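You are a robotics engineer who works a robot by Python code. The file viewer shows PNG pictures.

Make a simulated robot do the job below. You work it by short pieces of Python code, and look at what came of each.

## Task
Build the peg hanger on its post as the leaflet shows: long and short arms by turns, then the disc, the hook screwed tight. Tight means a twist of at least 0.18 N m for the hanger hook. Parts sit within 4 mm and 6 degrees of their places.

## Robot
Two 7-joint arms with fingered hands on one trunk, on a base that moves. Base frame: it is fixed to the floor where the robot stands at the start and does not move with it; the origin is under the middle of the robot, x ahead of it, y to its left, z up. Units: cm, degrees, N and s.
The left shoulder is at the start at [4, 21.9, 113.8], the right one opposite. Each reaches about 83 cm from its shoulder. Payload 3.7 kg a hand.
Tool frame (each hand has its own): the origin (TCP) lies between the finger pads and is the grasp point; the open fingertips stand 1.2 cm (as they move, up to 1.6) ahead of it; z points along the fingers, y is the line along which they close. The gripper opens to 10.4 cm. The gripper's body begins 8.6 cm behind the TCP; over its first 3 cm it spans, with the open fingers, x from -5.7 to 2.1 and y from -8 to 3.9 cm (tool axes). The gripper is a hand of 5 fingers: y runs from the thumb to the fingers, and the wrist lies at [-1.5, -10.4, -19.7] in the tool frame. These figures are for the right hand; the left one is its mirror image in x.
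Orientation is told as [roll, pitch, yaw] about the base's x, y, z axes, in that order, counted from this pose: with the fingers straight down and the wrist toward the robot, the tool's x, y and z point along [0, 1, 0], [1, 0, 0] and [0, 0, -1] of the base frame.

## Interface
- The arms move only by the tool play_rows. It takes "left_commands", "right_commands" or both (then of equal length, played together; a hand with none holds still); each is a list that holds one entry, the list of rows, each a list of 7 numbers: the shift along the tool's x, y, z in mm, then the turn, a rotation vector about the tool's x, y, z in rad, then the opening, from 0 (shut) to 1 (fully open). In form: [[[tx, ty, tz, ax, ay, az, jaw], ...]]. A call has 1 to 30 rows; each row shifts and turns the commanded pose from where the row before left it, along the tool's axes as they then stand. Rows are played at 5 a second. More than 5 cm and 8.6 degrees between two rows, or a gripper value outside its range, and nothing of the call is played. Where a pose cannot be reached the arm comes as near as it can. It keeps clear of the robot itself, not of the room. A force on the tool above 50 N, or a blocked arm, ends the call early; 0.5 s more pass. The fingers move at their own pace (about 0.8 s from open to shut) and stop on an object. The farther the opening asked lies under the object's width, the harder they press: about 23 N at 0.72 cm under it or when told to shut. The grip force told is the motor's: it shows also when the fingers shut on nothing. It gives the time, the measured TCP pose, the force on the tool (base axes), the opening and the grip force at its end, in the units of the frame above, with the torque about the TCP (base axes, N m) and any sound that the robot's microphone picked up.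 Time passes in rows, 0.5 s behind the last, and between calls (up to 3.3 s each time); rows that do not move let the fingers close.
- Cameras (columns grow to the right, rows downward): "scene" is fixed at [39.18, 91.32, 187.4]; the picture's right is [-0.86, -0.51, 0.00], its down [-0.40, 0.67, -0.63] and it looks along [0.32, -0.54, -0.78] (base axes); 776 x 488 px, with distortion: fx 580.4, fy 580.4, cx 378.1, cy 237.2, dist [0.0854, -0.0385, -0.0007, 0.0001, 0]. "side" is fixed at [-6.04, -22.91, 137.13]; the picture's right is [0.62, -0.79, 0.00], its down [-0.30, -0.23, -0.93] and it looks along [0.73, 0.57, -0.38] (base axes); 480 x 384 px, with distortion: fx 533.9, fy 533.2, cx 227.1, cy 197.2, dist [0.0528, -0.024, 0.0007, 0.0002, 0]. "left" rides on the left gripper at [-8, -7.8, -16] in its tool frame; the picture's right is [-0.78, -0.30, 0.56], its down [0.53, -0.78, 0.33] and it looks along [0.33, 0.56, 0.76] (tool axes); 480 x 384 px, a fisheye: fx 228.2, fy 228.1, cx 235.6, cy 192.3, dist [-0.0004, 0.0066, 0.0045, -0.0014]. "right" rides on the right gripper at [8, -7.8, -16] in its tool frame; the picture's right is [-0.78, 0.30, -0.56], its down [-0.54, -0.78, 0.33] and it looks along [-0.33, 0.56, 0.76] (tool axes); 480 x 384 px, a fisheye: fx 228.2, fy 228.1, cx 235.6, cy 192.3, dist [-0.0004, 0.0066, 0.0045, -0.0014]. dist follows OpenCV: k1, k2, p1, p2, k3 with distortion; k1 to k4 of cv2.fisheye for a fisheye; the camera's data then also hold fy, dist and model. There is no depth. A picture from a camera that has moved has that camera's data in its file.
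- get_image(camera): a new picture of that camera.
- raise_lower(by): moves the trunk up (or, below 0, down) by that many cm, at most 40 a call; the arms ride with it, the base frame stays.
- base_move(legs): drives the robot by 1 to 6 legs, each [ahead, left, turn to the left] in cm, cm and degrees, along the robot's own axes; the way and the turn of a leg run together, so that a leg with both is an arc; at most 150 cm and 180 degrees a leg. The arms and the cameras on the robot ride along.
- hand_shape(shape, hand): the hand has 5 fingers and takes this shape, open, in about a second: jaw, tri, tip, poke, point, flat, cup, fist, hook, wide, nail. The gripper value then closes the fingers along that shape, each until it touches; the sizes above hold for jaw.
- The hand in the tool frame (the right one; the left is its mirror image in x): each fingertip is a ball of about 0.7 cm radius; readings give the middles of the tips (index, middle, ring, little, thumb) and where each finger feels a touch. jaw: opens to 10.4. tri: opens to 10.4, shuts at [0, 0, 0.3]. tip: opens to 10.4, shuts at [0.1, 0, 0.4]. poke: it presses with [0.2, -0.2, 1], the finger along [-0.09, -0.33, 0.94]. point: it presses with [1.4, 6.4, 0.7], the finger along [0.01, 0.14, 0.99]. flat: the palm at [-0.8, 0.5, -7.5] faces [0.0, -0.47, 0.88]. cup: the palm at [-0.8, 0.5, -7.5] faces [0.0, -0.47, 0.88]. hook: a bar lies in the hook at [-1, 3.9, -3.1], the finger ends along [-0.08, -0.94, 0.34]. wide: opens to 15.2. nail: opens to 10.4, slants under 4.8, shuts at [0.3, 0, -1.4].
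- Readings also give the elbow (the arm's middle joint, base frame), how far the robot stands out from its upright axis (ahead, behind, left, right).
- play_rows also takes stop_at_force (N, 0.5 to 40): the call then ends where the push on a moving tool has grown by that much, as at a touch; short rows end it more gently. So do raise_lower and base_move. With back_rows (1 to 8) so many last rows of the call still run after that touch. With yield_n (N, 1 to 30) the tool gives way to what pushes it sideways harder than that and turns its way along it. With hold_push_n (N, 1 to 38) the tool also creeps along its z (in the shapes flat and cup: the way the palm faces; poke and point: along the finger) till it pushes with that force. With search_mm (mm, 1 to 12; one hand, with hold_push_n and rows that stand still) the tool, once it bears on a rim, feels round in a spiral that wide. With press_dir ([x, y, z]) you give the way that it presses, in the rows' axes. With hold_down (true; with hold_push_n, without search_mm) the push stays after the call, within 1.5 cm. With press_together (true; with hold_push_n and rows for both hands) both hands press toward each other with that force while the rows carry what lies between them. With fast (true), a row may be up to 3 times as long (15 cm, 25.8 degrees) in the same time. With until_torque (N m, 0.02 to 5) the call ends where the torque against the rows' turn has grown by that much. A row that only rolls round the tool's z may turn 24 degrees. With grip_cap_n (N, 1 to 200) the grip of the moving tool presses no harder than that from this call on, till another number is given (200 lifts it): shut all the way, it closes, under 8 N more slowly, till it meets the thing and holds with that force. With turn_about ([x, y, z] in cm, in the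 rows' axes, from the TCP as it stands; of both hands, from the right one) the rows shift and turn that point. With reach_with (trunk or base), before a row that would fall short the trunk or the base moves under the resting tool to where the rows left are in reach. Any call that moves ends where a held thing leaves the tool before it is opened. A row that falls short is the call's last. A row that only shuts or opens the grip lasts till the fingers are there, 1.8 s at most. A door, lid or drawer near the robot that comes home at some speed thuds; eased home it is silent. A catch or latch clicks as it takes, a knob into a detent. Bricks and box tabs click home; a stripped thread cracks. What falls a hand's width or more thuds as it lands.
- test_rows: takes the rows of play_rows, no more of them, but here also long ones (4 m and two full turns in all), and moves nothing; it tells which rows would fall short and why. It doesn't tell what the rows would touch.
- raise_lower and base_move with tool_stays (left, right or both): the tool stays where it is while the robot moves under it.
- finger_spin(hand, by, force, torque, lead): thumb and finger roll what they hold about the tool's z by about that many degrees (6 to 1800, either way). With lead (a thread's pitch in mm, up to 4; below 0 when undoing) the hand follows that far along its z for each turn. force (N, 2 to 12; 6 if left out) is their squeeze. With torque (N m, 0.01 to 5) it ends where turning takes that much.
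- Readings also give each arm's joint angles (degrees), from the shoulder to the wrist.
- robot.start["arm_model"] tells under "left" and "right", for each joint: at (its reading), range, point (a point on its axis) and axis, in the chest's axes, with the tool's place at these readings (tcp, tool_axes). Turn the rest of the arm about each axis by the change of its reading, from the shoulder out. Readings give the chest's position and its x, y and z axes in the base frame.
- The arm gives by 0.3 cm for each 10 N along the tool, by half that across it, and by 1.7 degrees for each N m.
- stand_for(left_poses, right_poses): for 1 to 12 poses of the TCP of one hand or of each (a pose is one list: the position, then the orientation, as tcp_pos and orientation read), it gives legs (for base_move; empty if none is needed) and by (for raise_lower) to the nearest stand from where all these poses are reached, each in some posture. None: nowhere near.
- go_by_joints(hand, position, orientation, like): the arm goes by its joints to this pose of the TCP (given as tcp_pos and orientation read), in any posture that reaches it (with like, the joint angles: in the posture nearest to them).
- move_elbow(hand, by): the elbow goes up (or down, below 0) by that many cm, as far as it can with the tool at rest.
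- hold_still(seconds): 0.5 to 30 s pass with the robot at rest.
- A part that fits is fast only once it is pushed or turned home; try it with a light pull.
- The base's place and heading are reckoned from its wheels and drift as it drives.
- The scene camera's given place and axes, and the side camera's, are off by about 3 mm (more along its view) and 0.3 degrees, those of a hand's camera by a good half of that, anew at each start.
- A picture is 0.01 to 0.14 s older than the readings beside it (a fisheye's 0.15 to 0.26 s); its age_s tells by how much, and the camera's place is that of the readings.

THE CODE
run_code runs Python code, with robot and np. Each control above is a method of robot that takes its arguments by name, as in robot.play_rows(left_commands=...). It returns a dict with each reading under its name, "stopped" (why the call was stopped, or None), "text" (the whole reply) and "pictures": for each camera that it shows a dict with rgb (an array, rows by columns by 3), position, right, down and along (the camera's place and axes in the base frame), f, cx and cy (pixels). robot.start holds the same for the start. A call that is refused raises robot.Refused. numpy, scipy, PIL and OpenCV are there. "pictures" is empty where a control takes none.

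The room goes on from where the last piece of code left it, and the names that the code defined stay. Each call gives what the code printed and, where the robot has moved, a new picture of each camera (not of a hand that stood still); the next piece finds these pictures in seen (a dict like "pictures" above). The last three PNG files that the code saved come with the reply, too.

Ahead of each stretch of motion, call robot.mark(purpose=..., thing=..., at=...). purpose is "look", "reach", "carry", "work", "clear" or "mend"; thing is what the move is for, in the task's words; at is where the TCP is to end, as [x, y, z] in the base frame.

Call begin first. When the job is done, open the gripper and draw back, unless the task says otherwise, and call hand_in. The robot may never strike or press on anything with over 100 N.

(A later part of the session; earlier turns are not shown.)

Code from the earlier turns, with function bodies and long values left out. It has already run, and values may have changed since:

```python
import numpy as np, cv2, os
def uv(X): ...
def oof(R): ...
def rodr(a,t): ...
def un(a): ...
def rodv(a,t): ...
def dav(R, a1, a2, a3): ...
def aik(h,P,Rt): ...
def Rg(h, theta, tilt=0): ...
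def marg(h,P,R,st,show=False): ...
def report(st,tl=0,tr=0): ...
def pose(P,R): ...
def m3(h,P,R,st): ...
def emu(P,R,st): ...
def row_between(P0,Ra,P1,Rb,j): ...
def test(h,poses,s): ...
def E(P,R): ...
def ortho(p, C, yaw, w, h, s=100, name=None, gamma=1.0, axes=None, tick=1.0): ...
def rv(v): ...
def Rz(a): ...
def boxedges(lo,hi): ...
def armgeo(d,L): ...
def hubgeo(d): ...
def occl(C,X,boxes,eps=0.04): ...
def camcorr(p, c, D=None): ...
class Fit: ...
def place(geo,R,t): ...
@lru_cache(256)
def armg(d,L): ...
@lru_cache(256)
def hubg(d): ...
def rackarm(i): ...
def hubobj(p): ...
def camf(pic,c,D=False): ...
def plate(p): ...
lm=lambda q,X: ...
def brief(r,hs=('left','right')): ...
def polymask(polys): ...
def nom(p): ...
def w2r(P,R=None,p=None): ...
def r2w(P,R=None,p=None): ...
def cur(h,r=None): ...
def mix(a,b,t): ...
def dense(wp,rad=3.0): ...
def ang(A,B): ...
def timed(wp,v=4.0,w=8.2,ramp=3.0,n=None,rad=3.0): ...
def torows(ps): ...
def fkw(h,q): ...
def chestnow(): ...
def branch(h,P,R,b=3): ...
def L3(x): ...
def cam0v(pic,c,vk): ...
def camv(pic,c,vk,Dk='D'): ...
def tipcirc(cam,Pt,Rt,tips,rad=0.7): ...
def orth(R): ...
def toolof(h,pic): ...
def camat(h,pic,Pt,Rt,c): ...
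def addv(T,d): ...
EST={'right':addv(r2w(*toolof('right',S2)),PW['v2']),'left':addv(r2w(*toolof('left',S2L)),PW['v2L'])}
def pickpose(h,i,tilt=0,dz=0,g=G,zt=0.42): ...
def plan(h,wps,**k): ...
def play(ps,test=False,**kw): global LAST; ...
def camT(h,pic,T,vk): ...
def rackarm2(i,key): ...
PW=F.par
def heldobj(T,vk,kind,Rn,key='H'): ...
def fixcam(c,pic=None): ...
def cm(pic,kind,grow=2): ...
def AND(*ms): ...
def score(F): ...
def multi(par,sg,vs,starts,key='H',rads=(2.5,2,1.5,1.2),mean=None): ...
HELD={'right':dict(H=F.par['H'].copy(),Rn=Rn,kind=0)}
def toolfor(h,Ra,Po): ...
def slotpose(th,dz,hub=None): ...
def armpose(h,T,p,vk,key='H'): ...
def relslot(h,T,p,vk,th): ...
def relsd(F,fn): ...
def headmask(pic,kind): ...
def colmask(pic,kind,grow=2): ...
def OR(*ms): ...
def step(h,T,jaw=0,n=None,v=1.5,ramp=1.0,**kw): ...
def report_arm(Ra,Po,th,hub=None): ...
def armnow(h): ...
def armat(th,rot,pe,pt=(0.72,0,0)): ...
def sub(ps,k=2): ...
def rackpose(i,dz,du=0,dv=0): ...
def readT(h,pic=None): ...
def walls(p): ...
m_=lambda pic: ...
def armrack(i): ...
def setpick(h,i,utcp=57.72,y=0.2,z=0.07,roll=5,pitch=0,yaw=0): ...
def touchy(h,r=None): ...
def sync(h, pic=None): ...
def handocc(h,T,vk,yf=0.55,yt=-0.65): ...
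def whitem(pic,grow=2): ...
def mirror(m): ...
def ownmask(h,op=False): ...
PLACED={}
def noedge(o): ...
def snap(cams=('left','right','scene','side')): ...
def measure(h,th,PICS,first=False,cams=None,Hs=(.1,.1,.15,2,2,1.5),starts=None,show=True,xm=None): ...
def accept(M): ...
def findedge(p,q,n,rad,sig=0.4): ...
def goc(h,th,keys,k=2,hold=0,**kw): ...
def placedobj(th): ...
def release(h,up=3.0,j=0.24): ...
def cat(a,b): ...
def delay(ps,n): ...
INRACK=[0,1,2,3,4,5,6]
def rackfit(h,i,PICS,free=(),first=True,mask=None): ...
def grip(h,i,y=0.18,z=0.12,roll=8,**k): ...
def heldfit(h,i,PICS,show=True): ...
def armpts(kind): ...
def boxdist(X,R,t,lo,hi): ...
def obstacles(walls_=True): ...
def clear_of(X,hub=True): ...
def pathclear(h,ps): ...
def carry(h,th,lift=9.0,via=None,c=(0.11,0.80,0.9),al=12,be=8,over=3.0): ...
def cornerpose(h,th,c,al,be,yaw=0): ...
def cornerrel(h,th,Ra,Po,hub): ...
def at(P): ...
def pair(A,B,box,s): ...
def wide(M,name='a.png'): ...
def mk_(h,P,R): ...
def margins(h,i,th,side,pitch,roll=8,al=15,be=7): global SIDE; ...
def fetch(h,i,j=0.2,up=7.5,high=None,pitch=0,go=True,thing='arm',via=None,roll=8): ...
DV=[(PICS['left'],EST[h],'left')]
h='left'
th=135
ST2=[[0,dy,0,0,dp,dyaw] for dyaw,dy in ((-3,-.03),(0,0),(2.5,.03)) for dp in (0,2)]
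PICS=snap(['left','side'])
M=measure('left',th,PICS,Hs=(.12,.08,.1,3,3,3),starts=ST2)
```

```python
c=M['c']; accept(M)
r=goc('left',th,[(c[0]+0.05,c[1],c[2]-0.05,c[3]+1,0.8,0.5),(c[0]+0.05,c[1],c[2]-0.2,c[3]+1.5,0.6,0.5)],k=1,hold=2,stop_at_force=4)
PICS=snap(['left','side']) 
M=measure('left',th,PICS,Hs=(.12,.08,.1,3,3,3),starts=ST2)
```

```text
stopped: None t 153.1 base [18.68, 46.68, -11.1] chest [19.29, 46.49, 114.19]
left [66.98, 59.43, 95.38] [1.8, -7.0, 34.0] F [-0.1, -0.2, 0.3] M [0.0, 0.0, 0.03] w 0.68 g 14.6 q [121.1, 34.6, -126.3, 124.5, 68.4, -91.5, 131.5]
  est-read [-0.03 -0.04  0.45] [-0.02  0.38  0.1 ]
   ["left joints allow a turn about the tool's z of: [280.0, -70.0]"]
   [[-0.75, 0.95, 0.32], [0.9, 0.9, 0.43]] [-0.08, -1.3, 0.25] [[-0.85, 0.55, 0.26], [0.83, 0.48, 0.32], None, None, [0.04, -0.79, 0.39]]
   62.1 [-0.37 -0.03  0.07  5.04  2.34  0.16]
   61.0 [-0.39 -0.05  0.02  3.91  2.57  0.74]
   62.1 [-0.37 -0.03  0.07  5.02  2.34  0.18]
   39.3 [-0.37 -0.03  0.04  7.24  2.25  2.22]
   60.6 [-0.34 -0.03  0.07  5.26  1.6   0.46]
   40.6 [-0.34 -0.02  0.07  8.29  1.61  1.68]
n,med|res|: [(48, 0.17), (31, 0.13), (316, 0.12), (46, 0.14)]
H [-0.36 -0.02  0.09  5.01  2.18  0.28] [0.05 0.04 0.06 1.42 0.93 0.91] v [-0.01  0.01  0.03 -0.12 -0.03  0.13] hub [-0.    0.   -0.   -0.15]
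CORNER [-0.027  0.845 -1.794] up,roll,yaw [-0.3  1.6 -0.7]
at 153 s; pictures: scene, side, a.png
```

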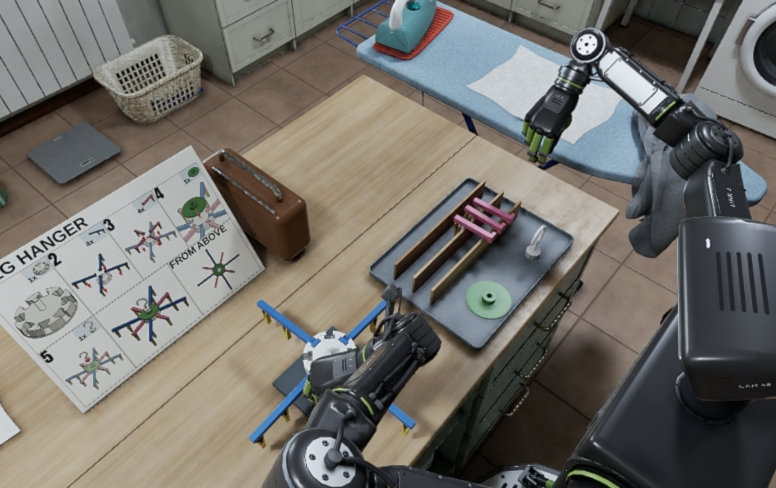

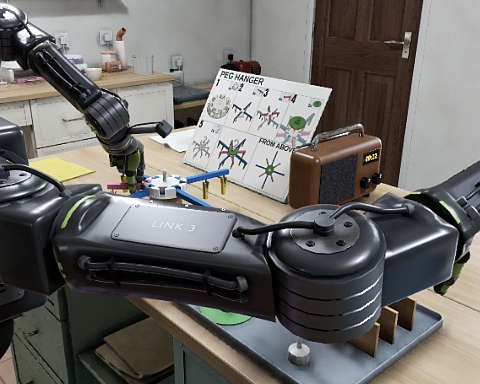

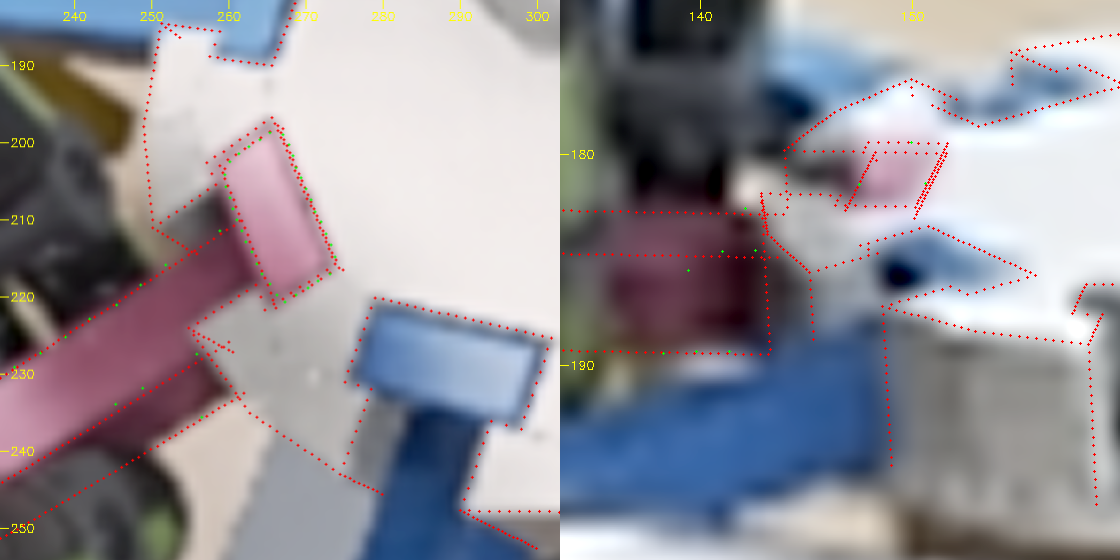

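```python
accept(M); PLACED[135]=1
ps=fetch(h,4,j=0.19,up=7,thing='second short arm in the rack',high=100.5,pitch=3)
PICS=snap(['left','scene'])
p,T=rackfit(h,4,PICS,free=(4,5,6))
```

```text
[54.6 71.2 96. ] [ 1.8 -6.9 34.4] 0.24 21
[54.6 71.2 98.5] [ 1.8 -6.9 34.4] 0.24 22
[ 54.8  68.2 102.8] [ 1.8 -7.  25.9] 0.24 24
[ 55.2  62.5 102.5] [ 1.8 -7.3  9.8] 0.23 30
[ 55.6  56.7 102.2] [ 1.8 -7.5 -6.4] 0.22 36
[ 55.9  51.  101.9] [  2.   -7.7 -22.6] 0.22 41
[ 56.3  45.3 101.6] [  2.1  -7.9 -38.7] 0.21 45
[ 56.7  39.5 101.3] [  2.3  -8.  -54.9] 0.21 40
[ 57.1  33.8 101. ] [  2.6  -8.1 -71.1] 0.2 32
[ 57.4  28.1 100.7] [  2.8  -8.1 -87.3] 0.19 22
[57.7 23.8 97.9] [  3.   -8.  -99.5] 0.19 12
[57.7 23.8 95.4] [  3.   -8.  -99.5] 0.19 12
22 rows; every row is in reach
stopped: None t 153.9 base [18.68, 46.68, -11.0] chest [19.3, 46.49, 114.19]
left [67.12, 59.51, 95.49] [1.8, -7.0, 34.0] F [0.6, 0.3, 0.5] M [0.03, 0.0, 0.01] w 2.23 g 0.2 q [121.0, 34.7, -126.3, 124.3, 68.4, -91.4, 131.2]
  est-read [-0.18 -0.11  0.47] [-0.04  0.11  0.07]
   ["left joints allow a turn about the tool's z of: [280.0, -60.0]"]
stopped: None t 159.6 base [18.68, 46.68, -11.0] chest [19.32, 46.28, 114.22]
left [60.86, 12.19, 94.59] [2.7, -7.9, -99.8] F [0.2, -0.5, -0.5] M [-0.01, 0.0, -0.05] w 2.05 g 0.1 q [88.6, -11.1, -90.6, 56.4, 106.7, -46.7, -29.4]
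  est-read [0.1  0.02 0.81] [-0.15 -0.3   0.04]
   ["left joints allow a turn about the tool's z of: [20.0, -80.0]"]
   78.4 [-0.09 -0.41 -0.24 -0.04  0.05  0.03]
   63.9 [ 0.38 -0.57 -0.17 -0.01  0.15 -0.3 ]
   80.6 [-0.11 -0.53 -0.24 -0.06  0.06  0.02]
   164.5 [ 0.07  0.31 -0.36  0.12 -0.16 -0.15]
   81.8 [-0.11 -0.58 -0.26 -0.01  0.04  0.03]
n,med|res|: [(268, 0.18), (46, 0.18)]
v [ 0.05  0.39 -0.28  0.06 -0.05 -0.14] [0.02 0.09 0.07 0.2  0.2  0.1 ] [(4, array([0.  , 0.01, 0.88])), (5, array([-0.02,  0.02, -0.24])), (6, array([-0.03, -0.08,  0.21]))]
at 160 s; pictures: scene, left, side, a.png
```

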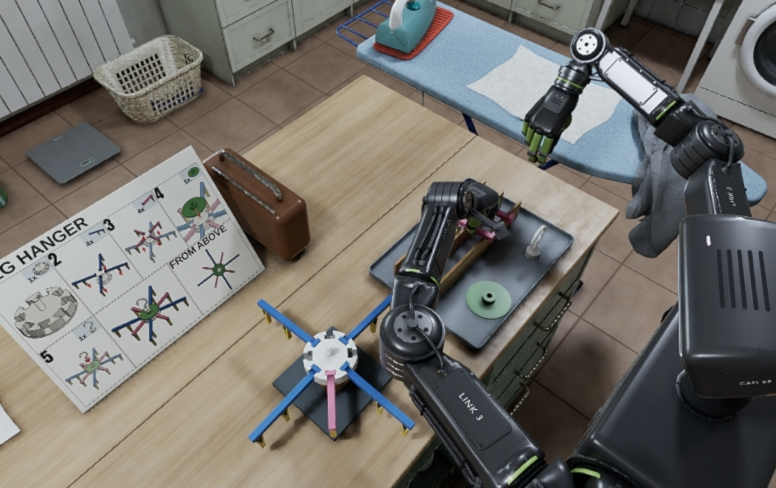

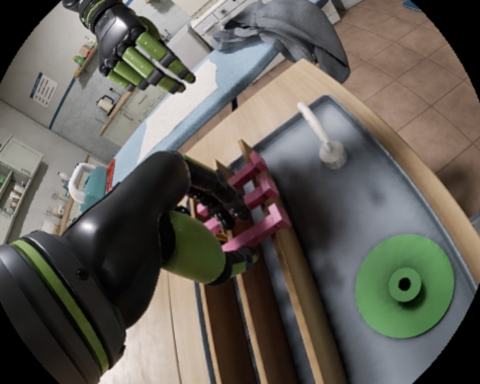

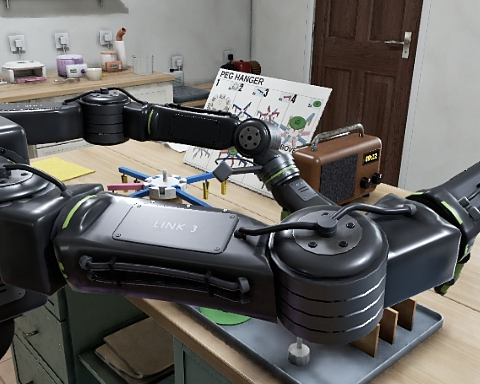

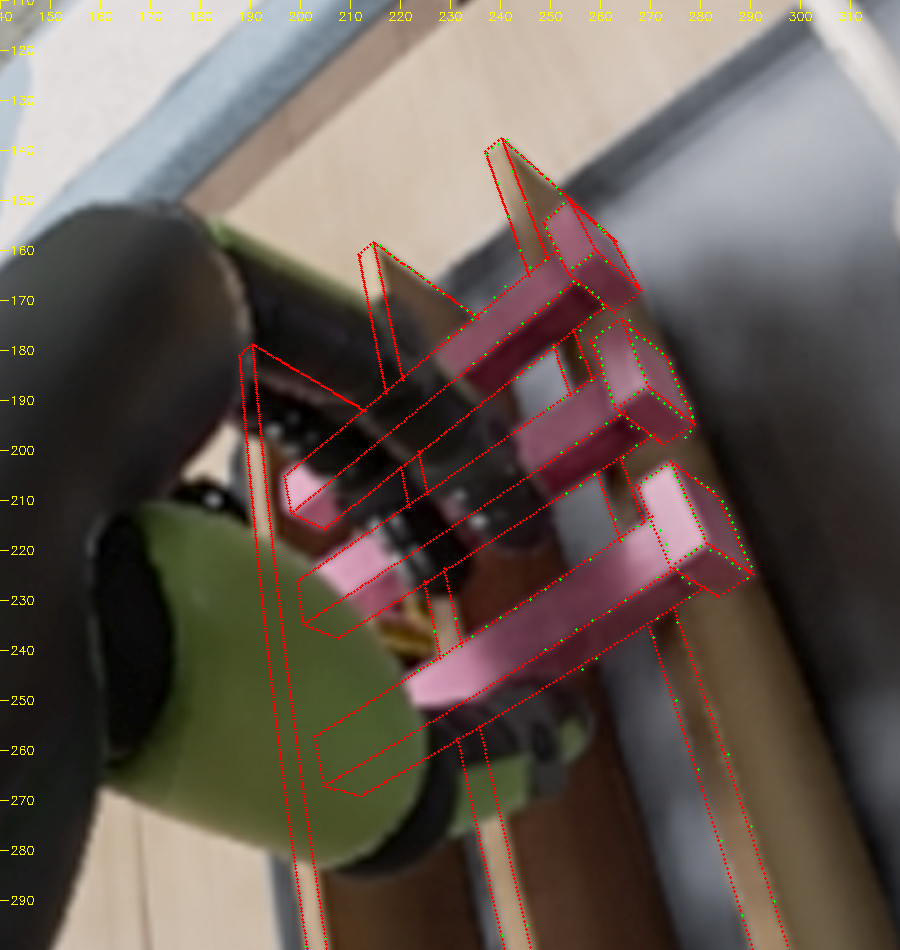

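```python
EST[h]=addv(T,p['v'])
for k in (4,5,6): PW['a%d'%k]=p['a%d'%k].copy()
DV.append((PICS['left'],EST[h],'left'))
r=grip(h,4,y=0.22,pitch=3)
PICS=snap(['left','scene'])
H,T=heldfit(h,4,PICS); DV.append((PICS['left'],T,'left'))
```

```text
stopped: None t 162.3 base [18.68, 46.68, -11.0] chest [19.32, 46.28, 114.22]
left [60.82, 12.04, 92.96] [2.6, -7.9, -99.0] F [-0.3, -0.1, -0.8] M [0.03, 0.0, -0.01] w 0.81 g 13.7 q [87.0, -11.3, -91.8, 56.7, 105.0, -44.8, -28.0]
  est-read [0.15 0.27 0.24] [-0.16 -0.4   0.13]
   ["left joints allow a turn about the tool's z of: [20.0, -20.0]"]
[[-0.91, 0.98, 0.44], [0.85, 1.12, 0.38], [2.49, -0.72, -6.17], [3.62, -0.68, -6.69], [0.01, -1.23, 0.24]] [[-0.81, 0.53, 0.27], [0.91, 0.58, 0.28], None, None, [0.02, -0.61, 0.29]]
v [-0.1   0.16  0.22  0.06  0.   -0.09] H [-0.05  0.12  0.31  7.16  3.08 -1.2 ] score 54 touch y -0.03
at 162 s; pictures: scene, left, side, a.png
```

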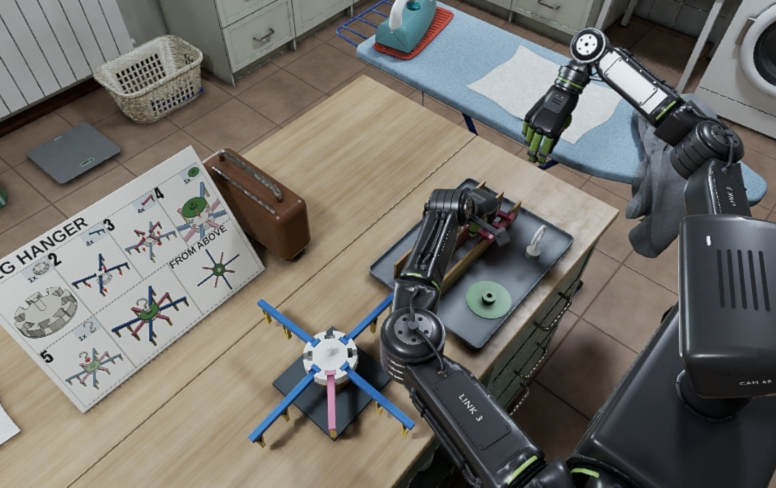

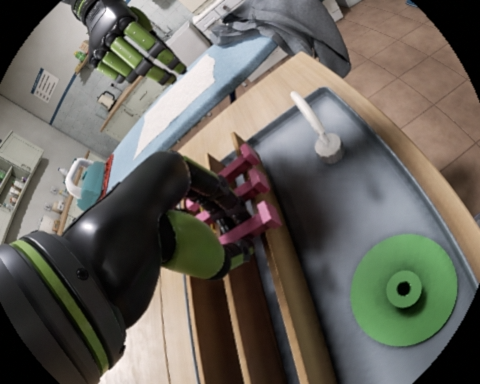

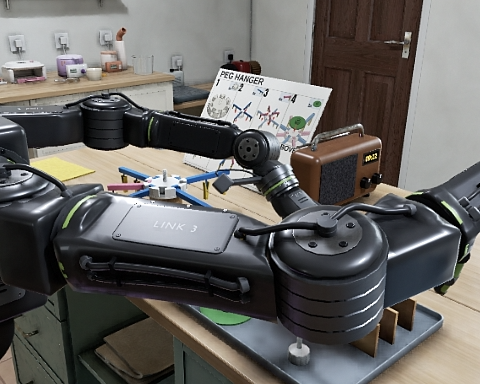

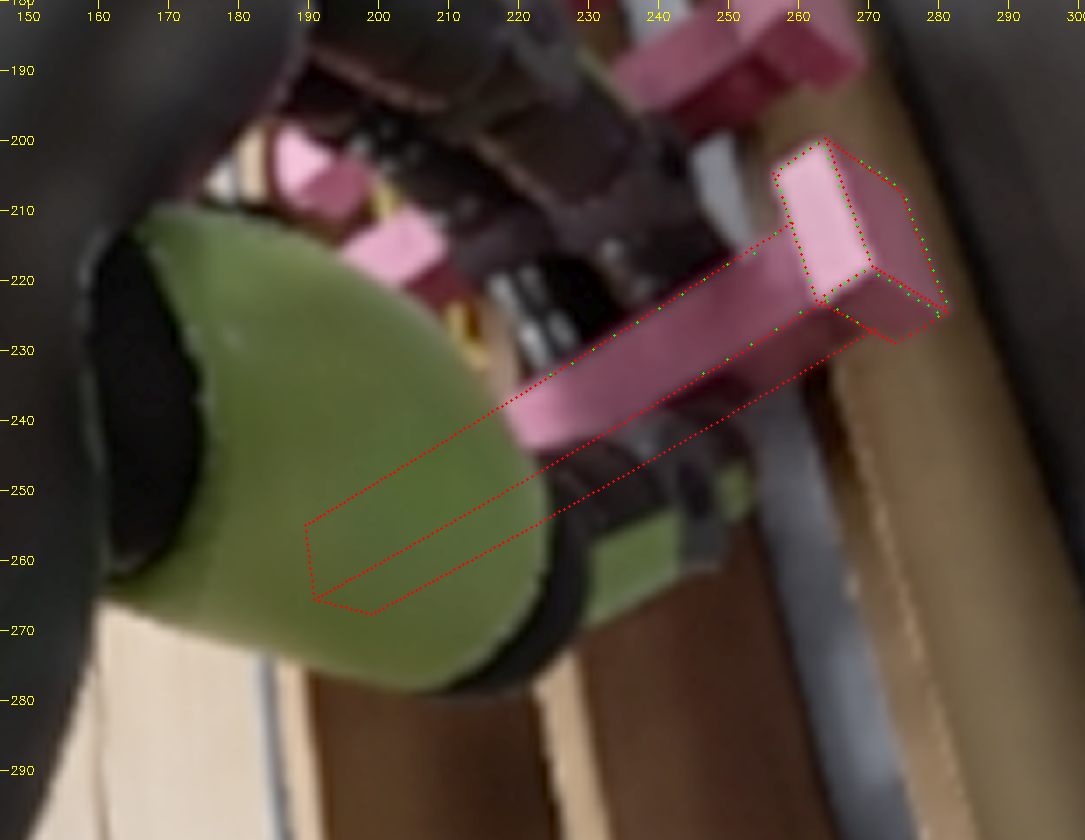

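```python
HELD[h]['H']=H; EST[h]=T; INRACK.remove(4); sync(h); th=45
ps=carry(h,th,lift=10,c=(0.17,0.77,0.65),al=15,be=6,over=5.0)
for x in ps[::2]: print(np.round(np.r_[uv(x[0])],1), np.round(oof(x[1]),1))
r=play({h:ps},test=True)
```

```text
[0.  0.3 0.6 1.  1.  1.  1.  2.2 3.8 4.5 5.1 5.1 5.2 5.3 5.3 5.4 5.5 5.6 5.6 5.7 5.2 5.4 5.6 5.8 6.1 6.3 6.  4.9 4.1 3.4 3.  3.2 3.2 2.8 3.2 2.7 2.9 2.1 1.2
 0.9 0.6]
13 rows; every row is in reach
margins [13, 13, 13, 27, 39, 51, 62, 61, 62, 66, 67, 67, 64, 65]
[57.6 24.  93.4] [  2.7  -7.9 -98.7]
[57.6 24.  95.8] [  2.7  -7.9 -98.7]
[ 57.6  24.1 102.4] [  2.8  -7.9 -98.5]
[ 58.5  30.8 103.6] [  5.1  -7.9 -92.5]
[ 59.4  37.9 103.7] [  7.6  -8.2 -86.2]
[ 60.4  45.  103.9] [ 10.1  -8.8 -79.8]
[ 61.3  52.1 104. ] [ 12.5  -9.6 -73.4]
[ 62.2  59.2 104.2] [ 14.8 -10.7 -67.1]
[ 63.2  66.3 104.3] [ 16.9 -12.  -60.8]
[ 63.8  71.2 101.8] [ 18.3 -13.1 -56.4]
[63.8 71.2 99.5] [ 18.3 -13.1 -56.4]
20 rows; every row is in reach
at 162 s; pictures: scene, side
```

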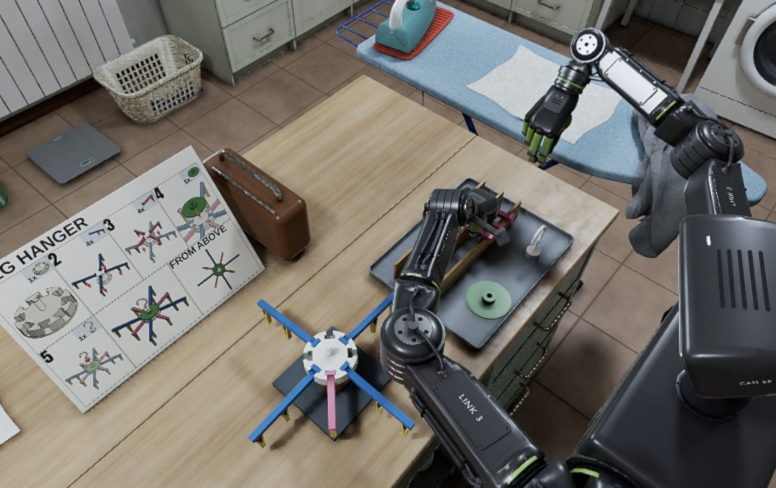

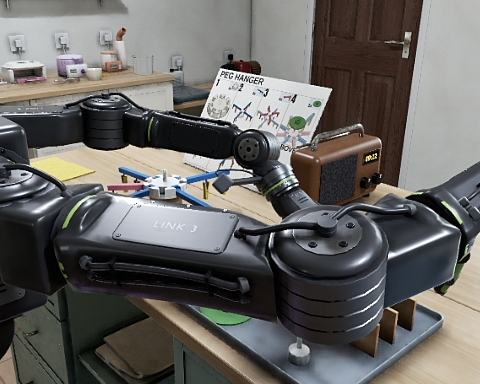

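```python
EST[h]=(EST[h][0]-np.array([0.03,0.25,0.05]),EST[h][1])
ps=carry(h,th,lift=10,c=(0.17,0.77,0.6),al=15,be=6,over=5.0)
robot.mark(purpose='carry',thing='second short arm to its hub slot',at=at(toolfor(h,*cornerpose(h,th,(0,.885,-1.71),0,0))[0]))
r=play({h:ps+[ps[-1]]})
print(r['left_fingertips'],r['left_touch'],r['left_elbow'])
PICS=snap(['left','side','scene']) 
M=measure('left',th,PICS,first=True,Hs=(.15,.1,.12,4,4,4),starts=ST2)
```

```text
[0.  0.2 0.5 1.1 1.1 1.1 1.1 2.1 3.7 4.5 5.1 5.1 5.1 5.2 5.3 5.4 5.5 5.5 5.6 5.8 5.2 5.3 5.6 5.8 6.1 6.3 6.  4.9 4.1 3.4 2.9 3.2 3.2 2.8 3.1 2.7 2.9 2.1 1.2
 0.9 0.6]
13 rows; every row is in reach
margins [13, 13, 13, 26, 39, 50, 61, 61, 62, 66, 68, 68, 64, 65]
stopped: None t 167.3 base [18.68, 46.68, -11.0] chest [19.18, 46.56, 114.02]
left [76.02, 57.42, 98.9] [18.5, -13.1, -56.9] F [0.6, -0.4, 0.3] M [-0.01, 0.0, -0.03] w 0.8 g 14.1 q [107.5, 63.0, -109.0, 113.8, 65.8, -36.6, 15.7]
  est-read [-0.06  0.16  0.5 ] [-0.1   0.16  0.08]
   ["left joints allow a turn about the tool's z of: [180.0, -150.0]"]
[[-0.91, 0.98, 0.44], [1.0, 1.05, 0.34], [2.55, -0.5, -6.47], [3.75, -0.58, -7.06], [0.01, -1.23, 0.24]] [[-0.75, 0.58, 0.29], [0.87, 0.53, 0.27], None, None, [-0.01, -0.66, 0.28]] [47.67, 91.4, 118.19]
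   199.9 [-0.05  0.16 -0.13  0.05  0.15  0.51]
   199.9 [-0.05  0.16 -0.13  0.05  0.15  0.51]
   199.9 [-0.05  0.16 -0.13  0.05  0.15  0.51]
   199.9 [-0.05  0.16 -0.13  0.05  0.15  0.51]
   199.9 [-0.05  0.16 -0.13  0.05  0.15  0.51]
   65.7 [-0.03  0.14  0.27  6.48  3.4  -1.6 ]
   65.5 [-0.03  0.14  0.27  6.58  3.37 -1.64]
   65.4 [-0.03  0.14  0.27  6.47  3.47 -1.53]
   65.4 [-0.03  0.14  0.27  6.47  3.47 -1.53]
   65.4 [-0.03  0.14  0.27  6.47  3.47 -1.53]
   65.4 [-0.03  0.14  0.27  6.47  3.47 -1.53]
n,med|res|: [(78, 0.21), (15, 0.16), (12, 0.28), (262, 0.14), (33, 0.14), (6, 0.15)]
H [-0.03  0.13  0.26  6.35  3.44 -1.28] [0.03 0.03 0.06 1.23 0.9  0.52] v [-0.07  0.1  -0.11  0.15  0.05  0.2 ] hub [-0.03 -0.04 -0.   -0.48]
CORNER [0.21  0.926 0.554] up,roll,yaw [14.7  6.5  0.1]
at 167 s; pictures: scene, left, side, a.png
```

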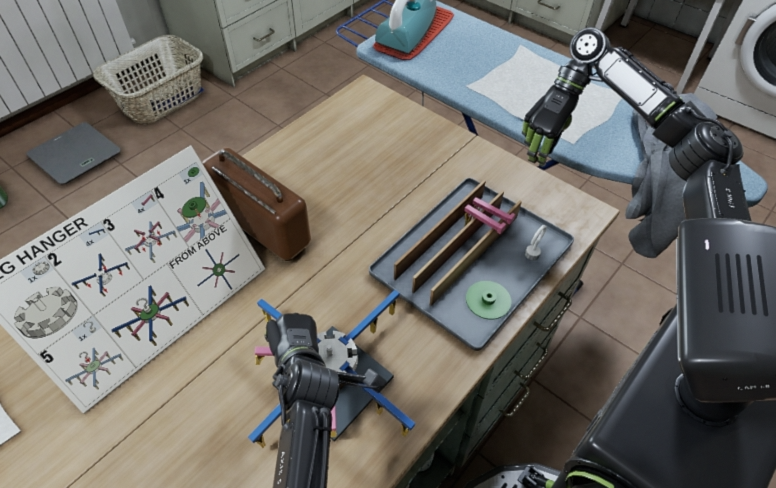

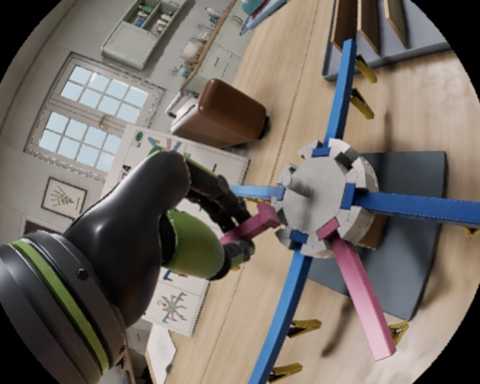

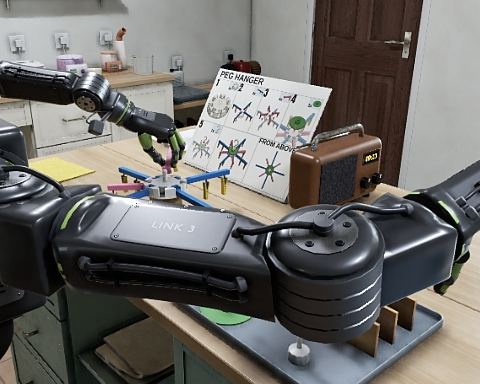

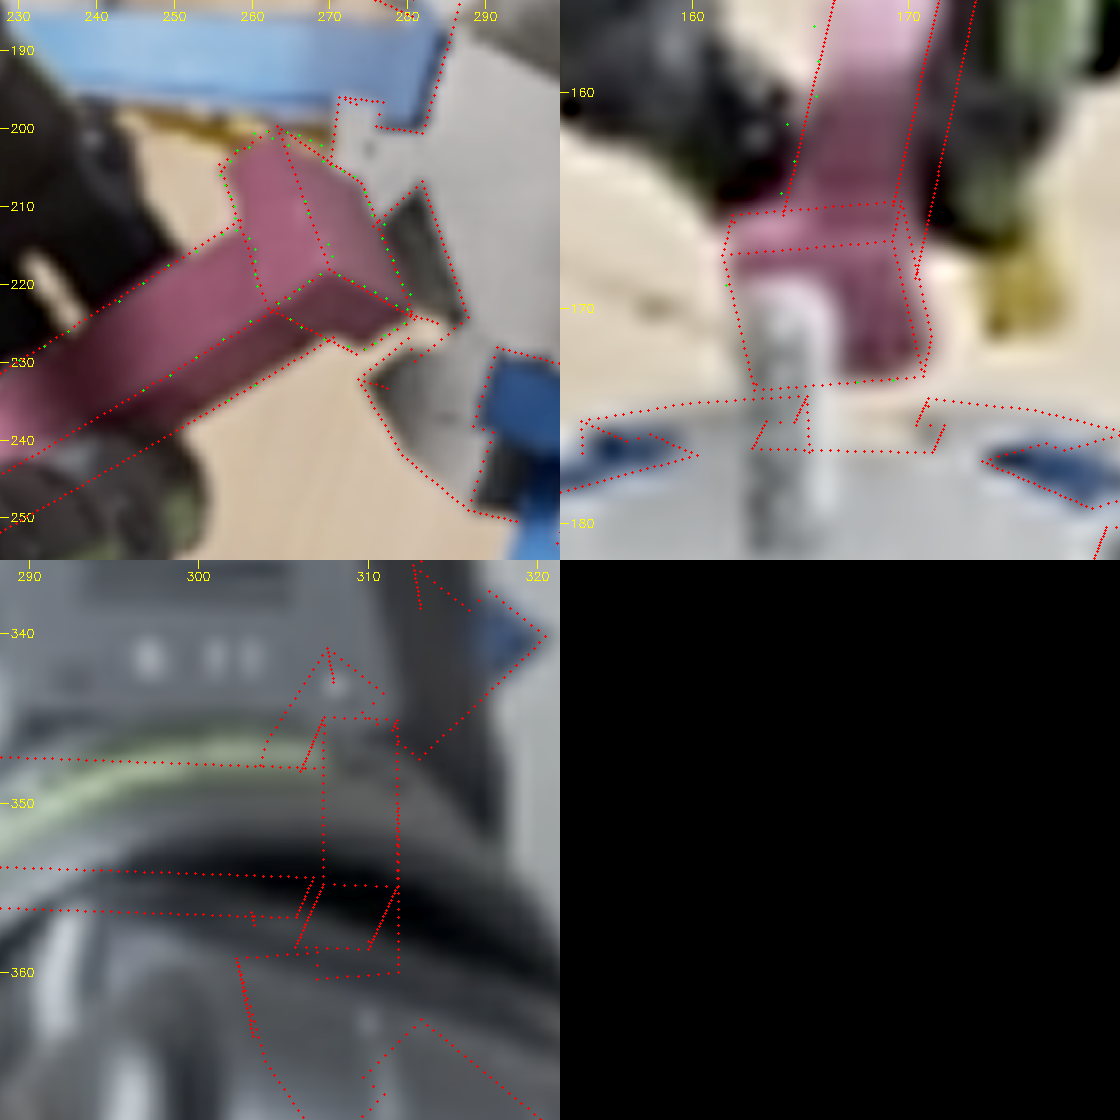

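```python
accept(M)
r=goc('left',th,[(0.18,0.79,0.25,15.5,7,0),(0.16,0.76,0.02,15.5,7,0),(0.13,0.78,-0.10,15.5,7,0)],k=2,hold=1,stop_at_force=2.5)
PICS=snap(['left','side']) 
M=measure('left',th,PICS,Hs=(.12,.08,.1,3,3,3),starts=ST2[1:5])
```

```text
stopped: None t 168.8 base [18.68, 46.68, -11.0] chest [19.18, 46.55, 114.01]
left [76.0, 57.19, 98.34] [19.2, -13.7, -57.0] F [-0.5, 0.4, 0.7] M [0.0, 0.02, 0.01] w 0.78 g 13.7 q [106.3, 62.9, -108.7, 114.7, 62.1, -36.4, 18.4]
  est-read [-0.11  0.32  0.34] [0.25 0.24 0.1 ]
   ["left joints allow a turn about the tool's z of: [180.0, -150.0]"]
   [[-0.91, 0.98, 0.44], [0.9, 1.08, 0.43]] [0.01, -1.23, 0.24] [[-0.82, 0.51, 0.29], [0.86, 0.63, 0.33], None, None, [-0.02, -0.53, 0.3]]
   53.4 [-0.07  0.07  0.18  6.14  3.74 -1.25]
   53.4 [-0.07  0.07  0.18  6.06  3.7  -1.19]
   53.4 [-0.07  0.07  0.18  6.06  3.71 -1.18]
   53.5 [-0.07  0.07  0.18  6.08  3.69 -1.19]
n,med|res|: [(71, 0.23), (15, 0.37), (270, 0.14), (27, 0.13)]
H [-0.05  0.1   0.24  6.03  3.73 -1.23] [0.03 0.04 0.06 1.32 0.89 0.68] v [-0.08 -0.25  0.11  0.02  0.01  0.2 ] hub [ 0.01 -0.01 -0.    0.06]
CORNER [-0.112  0.645  0.03 ] up,roll,yaw [15.2  7.3  0.1]
at 169 s; pictures: scene, left, side, a.png
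```

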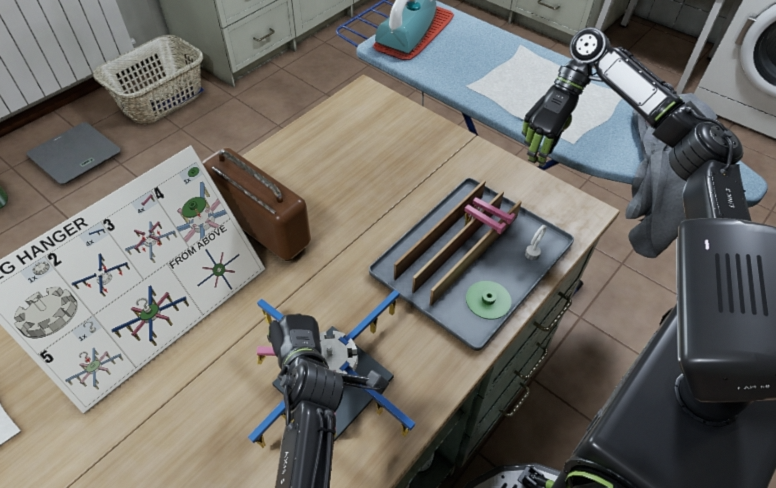

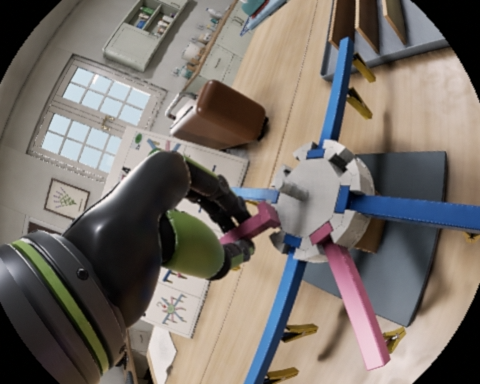

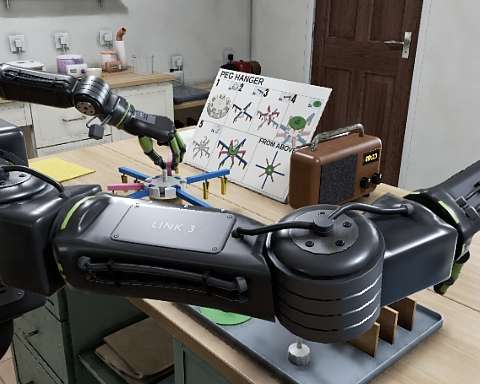

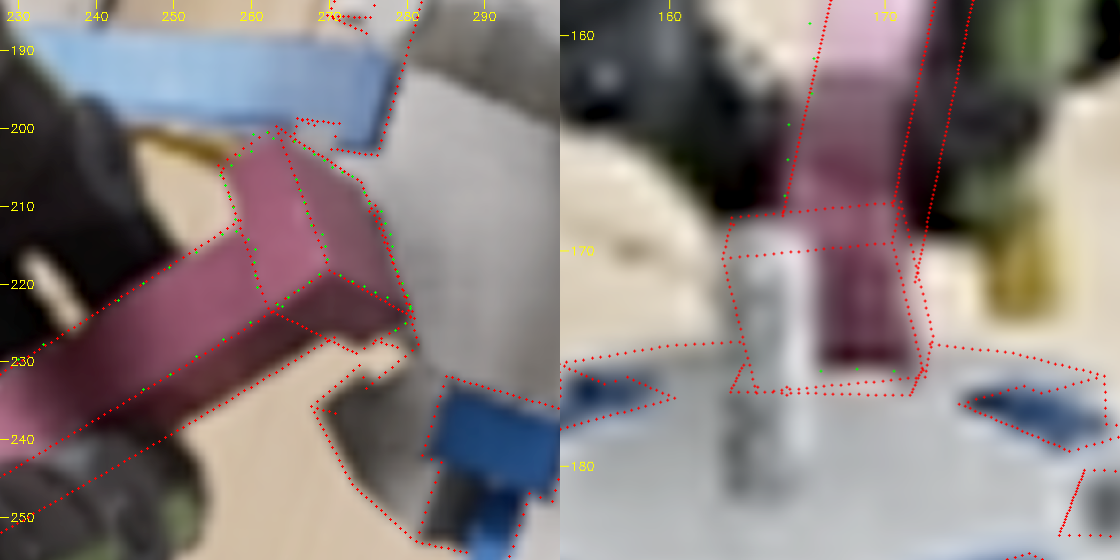

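```python
accept(M)
r=goc('left',th,[(0.1,0.73,0.06,15.5,7,0),(0.21,0.78,0.0,15.5,7,0),(0.2,0.80,-0.10,15.5,7,0)],k=2,hold=1,stop_at_force=2.5)
PICS=snap(['left','side']) 
M=measure('left',th,PICS,Hs=(.12,.08,.1,3,3,3),starts=ST2[1:5])
```

```text
stopped: None t 170.4 base [18.68, 46.68, -11.0] chest [19.18, 46.55, 114.01]
left [76.16, 57.32, 98.38] [19.5, -13.2, -57.1] F [0.3, -0.2, 0.4] M [-0.02, -0.02, 0.0] w 0.78 g 13.7 q [106.3, 63.0, -108.8, 114.4, 62.5, -36.5, 17.4]
  est-read [-0.19  0.23  0.29] [0.09 0.16 0.28]
   ["left joints allow a turn about the tool's z of: [180.0, -150.0]"]
   [[-0.91, 0.98, 0.44], [0.9, 1.08, 0.43]] [0.01, -1.23, 0.24] [[-0.88, 0.46, 0.33], [0.91, 0.57, 0.25], None, None, [0.02, -0.61, 0.28]]
   55.9 [-0.05  0.08  0.19  6.43  3.46 -2.36]
   56.2 [-0.04  0.09  0.21  6.13  3.31 -2.08]
   55.1 [-0.05  0.07  0.17  6.15  3.21 -2.02]
   56.2 [-0.05  0.08  0.19  6.15  3.31 -2.1 ]
n,med|res|: [(75, 0.24), (15, 0.43), (273, 0.14), (28, 0.14)]
H [-0.04  0.1   0.23  6.    3.42 -2.01] [0.03 0.04 0.06 1.36 0.96 0.78] v [ 0.02 -0.    0.03  0.12 -0.01  0.05] hub [-0.   -0.01 -0.    0.01]
CORNER [ 0.246  0.842 -0.08 ] up,roll,yaw [16.   6.8 -0.7]
at 170 s; pictures: scene, side, a.png
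```

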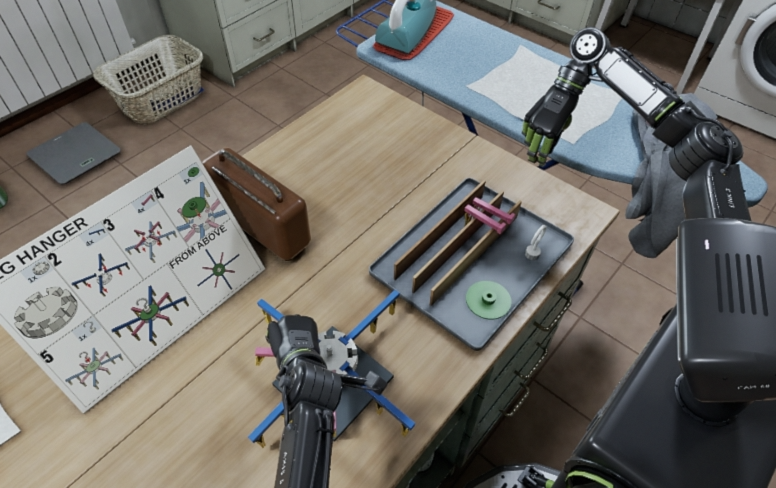

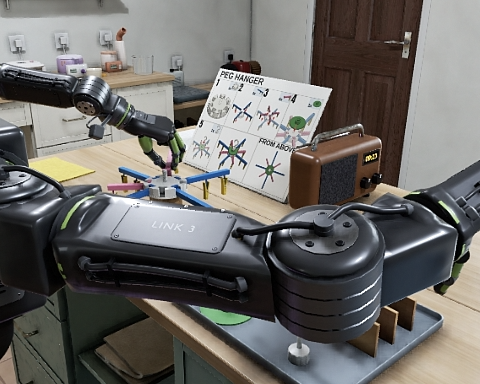

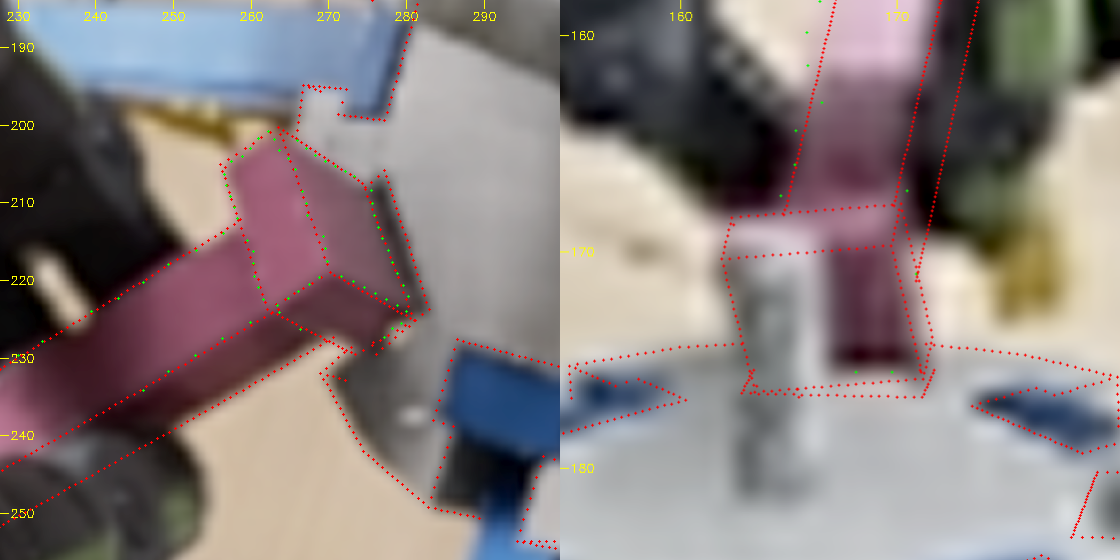

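```python
accept(M)
r=goc('left',th,[(0.14,0.82,-0.14,16,7,-0.3),(0.05,0.85,-0.25,15,7,0),(0.03,0.86,-0.34,12,6,0)],k=2,hold=1,stop_at_force=2.5)
PICS=snap(['left','side']) 
M=measure('left',th,PICS,Hs=(.12,.08,.1,3,3,3),starts=ST2)
```

```text
stopped: None t 172.0 base [18.68, 46.68, -11.0] chest [19.19, 46.54, 114.01]
left [76.01, 57.48, 97.78] [15.4, -12.5, -55.7] F [-0.1, -0.3, -0.4] M [-0.03, -0.01, 0.01] w 0.77 g 14.2 q [106.3, 62.6, -109.1, 112.0, 69.3, -35.7, 14.2]
  est-read [-0.11  0.04  0.43] [0.19 0.15 0.4 ]
   ["left joints allow a turn about the tool's z of: [180.0, -150.0]"]
   [[-0.91, 0.98, 0.44], [0.9, 1.08, 0.43]] [0.01, -1.23, 0.24] [[-0.94, 0.53, 0.29], [0.9, 0.55, 0.33], None, None, [-0.07, -0.53, 0.31]]
   53.2 [-0.02  0.07  0.18  5.39  2.38 -1.24]
   53.2 [-0.02  0.07  0.18  5.45  2.48 -1.29]
   53.1 [-0.02  0.07  0.18  5.38  2.39 -1.24]
   53.2 [-0.02  0.07  0.18  5.38  2.39 -1.24]
   53.1 [-0.02  0.07  0.18  5.33  2.47 -1.23]
   53.1 [-0.02  0.07  0.18  5.34  2.45 -1.23]
n,med|res|: [(67, 0.21), (11, 0.15), (261, 0.13), (28, 0.09)]
H [-0.01  0.09  0.21  5.38  2.68 -1.36] [0.03 0.04 0.07 1.49 0.93 0.74] v [ 0.05  0.04 -0.02  0.23 -0.25 -0.14] hub [ 0.    0.01 -0.    0.29]
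CORNER [ 0.129  0.818 -0.399] up,roll,yaw [13.   6.7  0.2]
at 172 s; pictures: scene, left, side, a.png
```

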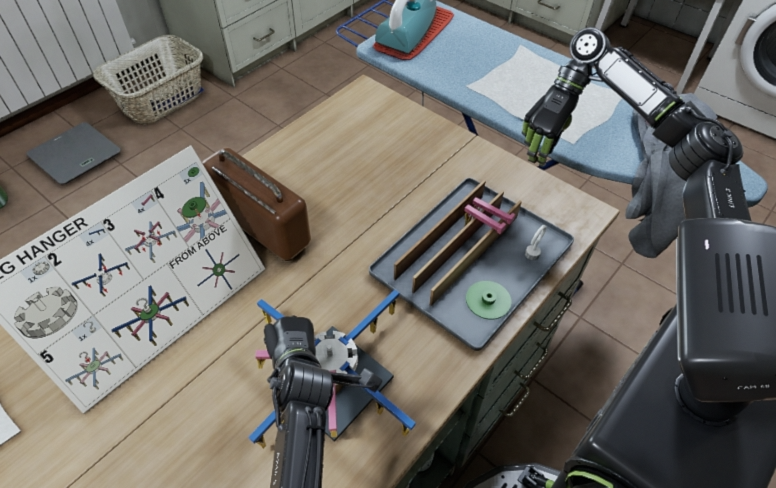

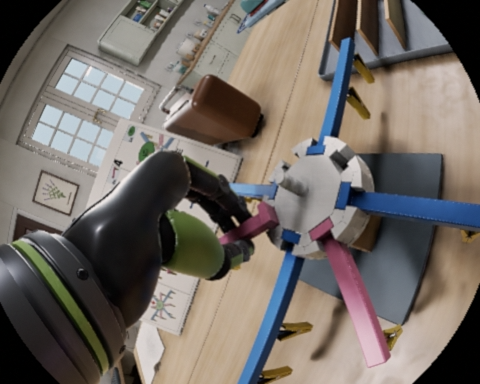

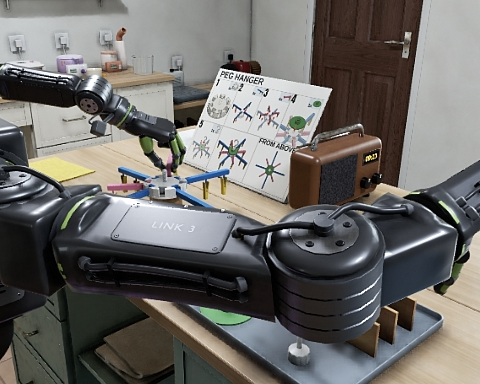

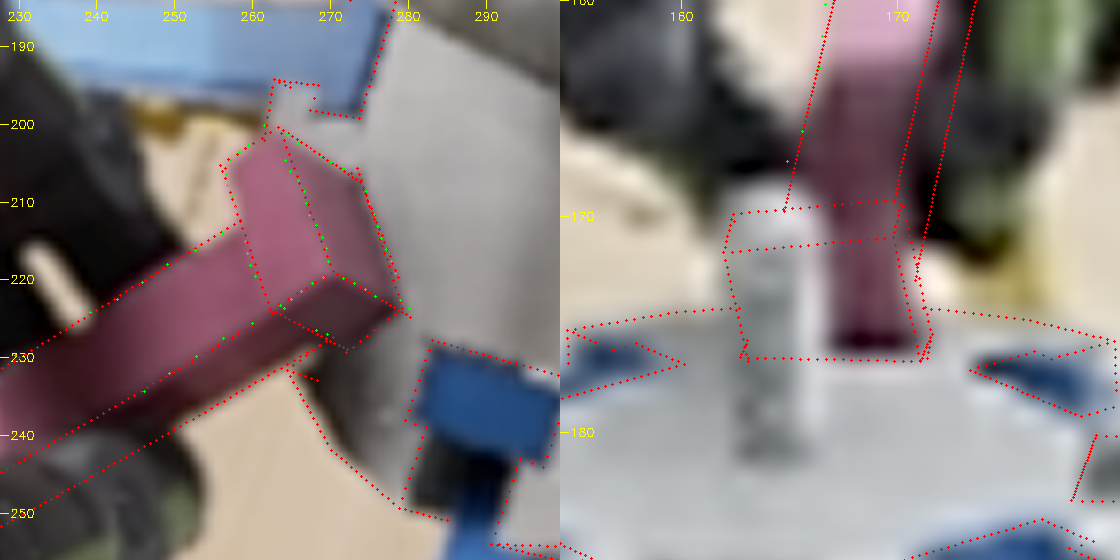

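```python
accept(M)
r=goc('left',th,[(0.07,0.835,-0.45,9,5,0),(0.06,0.835,-0.58,5,2.5,0),(0.055,0.83,-0.76,2,0.8,0),(0.055,0.83,-1.2,0.5,0,0)],k=2,hold=2,stop_at_force=3)
PICS=snap(['left','side']) 
M=measure('left',th,PICS,Hs=(.12,.08,.1,3,3,3),starts=ST2)
```

```text
stopped: None t 174.2 base [18.68, 46.68, -11.1] chest [19.2, 46.54, 114.07]
left [76.22, 57.34, 96.18] [3.1, -5.6, -54.1] F [-0.5, 0.1, -0.3] M [-0.01, -0.01, 0.01] w 0.82 g 13.9 q [105.4, 58.0, -109.1, 100.8, 95.1, -39.9, -2.0]
  est-read [-0.05  0.22  0.39] [0.16 0.09 0.39]
   ["left joints allow a turn about the tool's z of: [160.0, -170.0]"]
   [[-0.91, 0.98, 0.44], [1.06, 0.91, 0.32]] [0.01, -1.23, 0.24] [[-0.91, 0.47, 0.32], [1.0, 0.65, 0.32], None, None, [-0.01, -0.76, 0.31]]
   41.7 [-0.03  0.08  0.23  3.87  2.73 -0.64]
   41.7 [-0.03  0.08  0.23  3.8   2.71 -0.63]
   41.7 [-0.03  0.08  0.23  3.87  2.73 -0.64]
   41.7 [-0.03  0.08  0.23  3.8   2.71 -0.63]
   41.7 [-0.03  0.08  0.23  3.87  2.73 -0.64]
   41.7 [-0.03  0.08  0.23  3.87  2.73 -0.63]
n,med|res|: [(52, 0.2), (9, 0.17), (250, 0.14), (27, 0.12)]
H [-0.03  0.08  0.22  4.1   2.53 -0.57] [0.05 0.04 0.07 1.63 1.17 0.83] v [-0.02 -0.06 -0.01 -0.13  0.02  0.05] hub [-0.01 -0.02 -0.   -0.38]
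CORNER [-0.008  0.77  -1.24 ] up,roll,yaw [0.5 1.4 1.2]
at 174 s; pictures: scene, left, side, a.png
```

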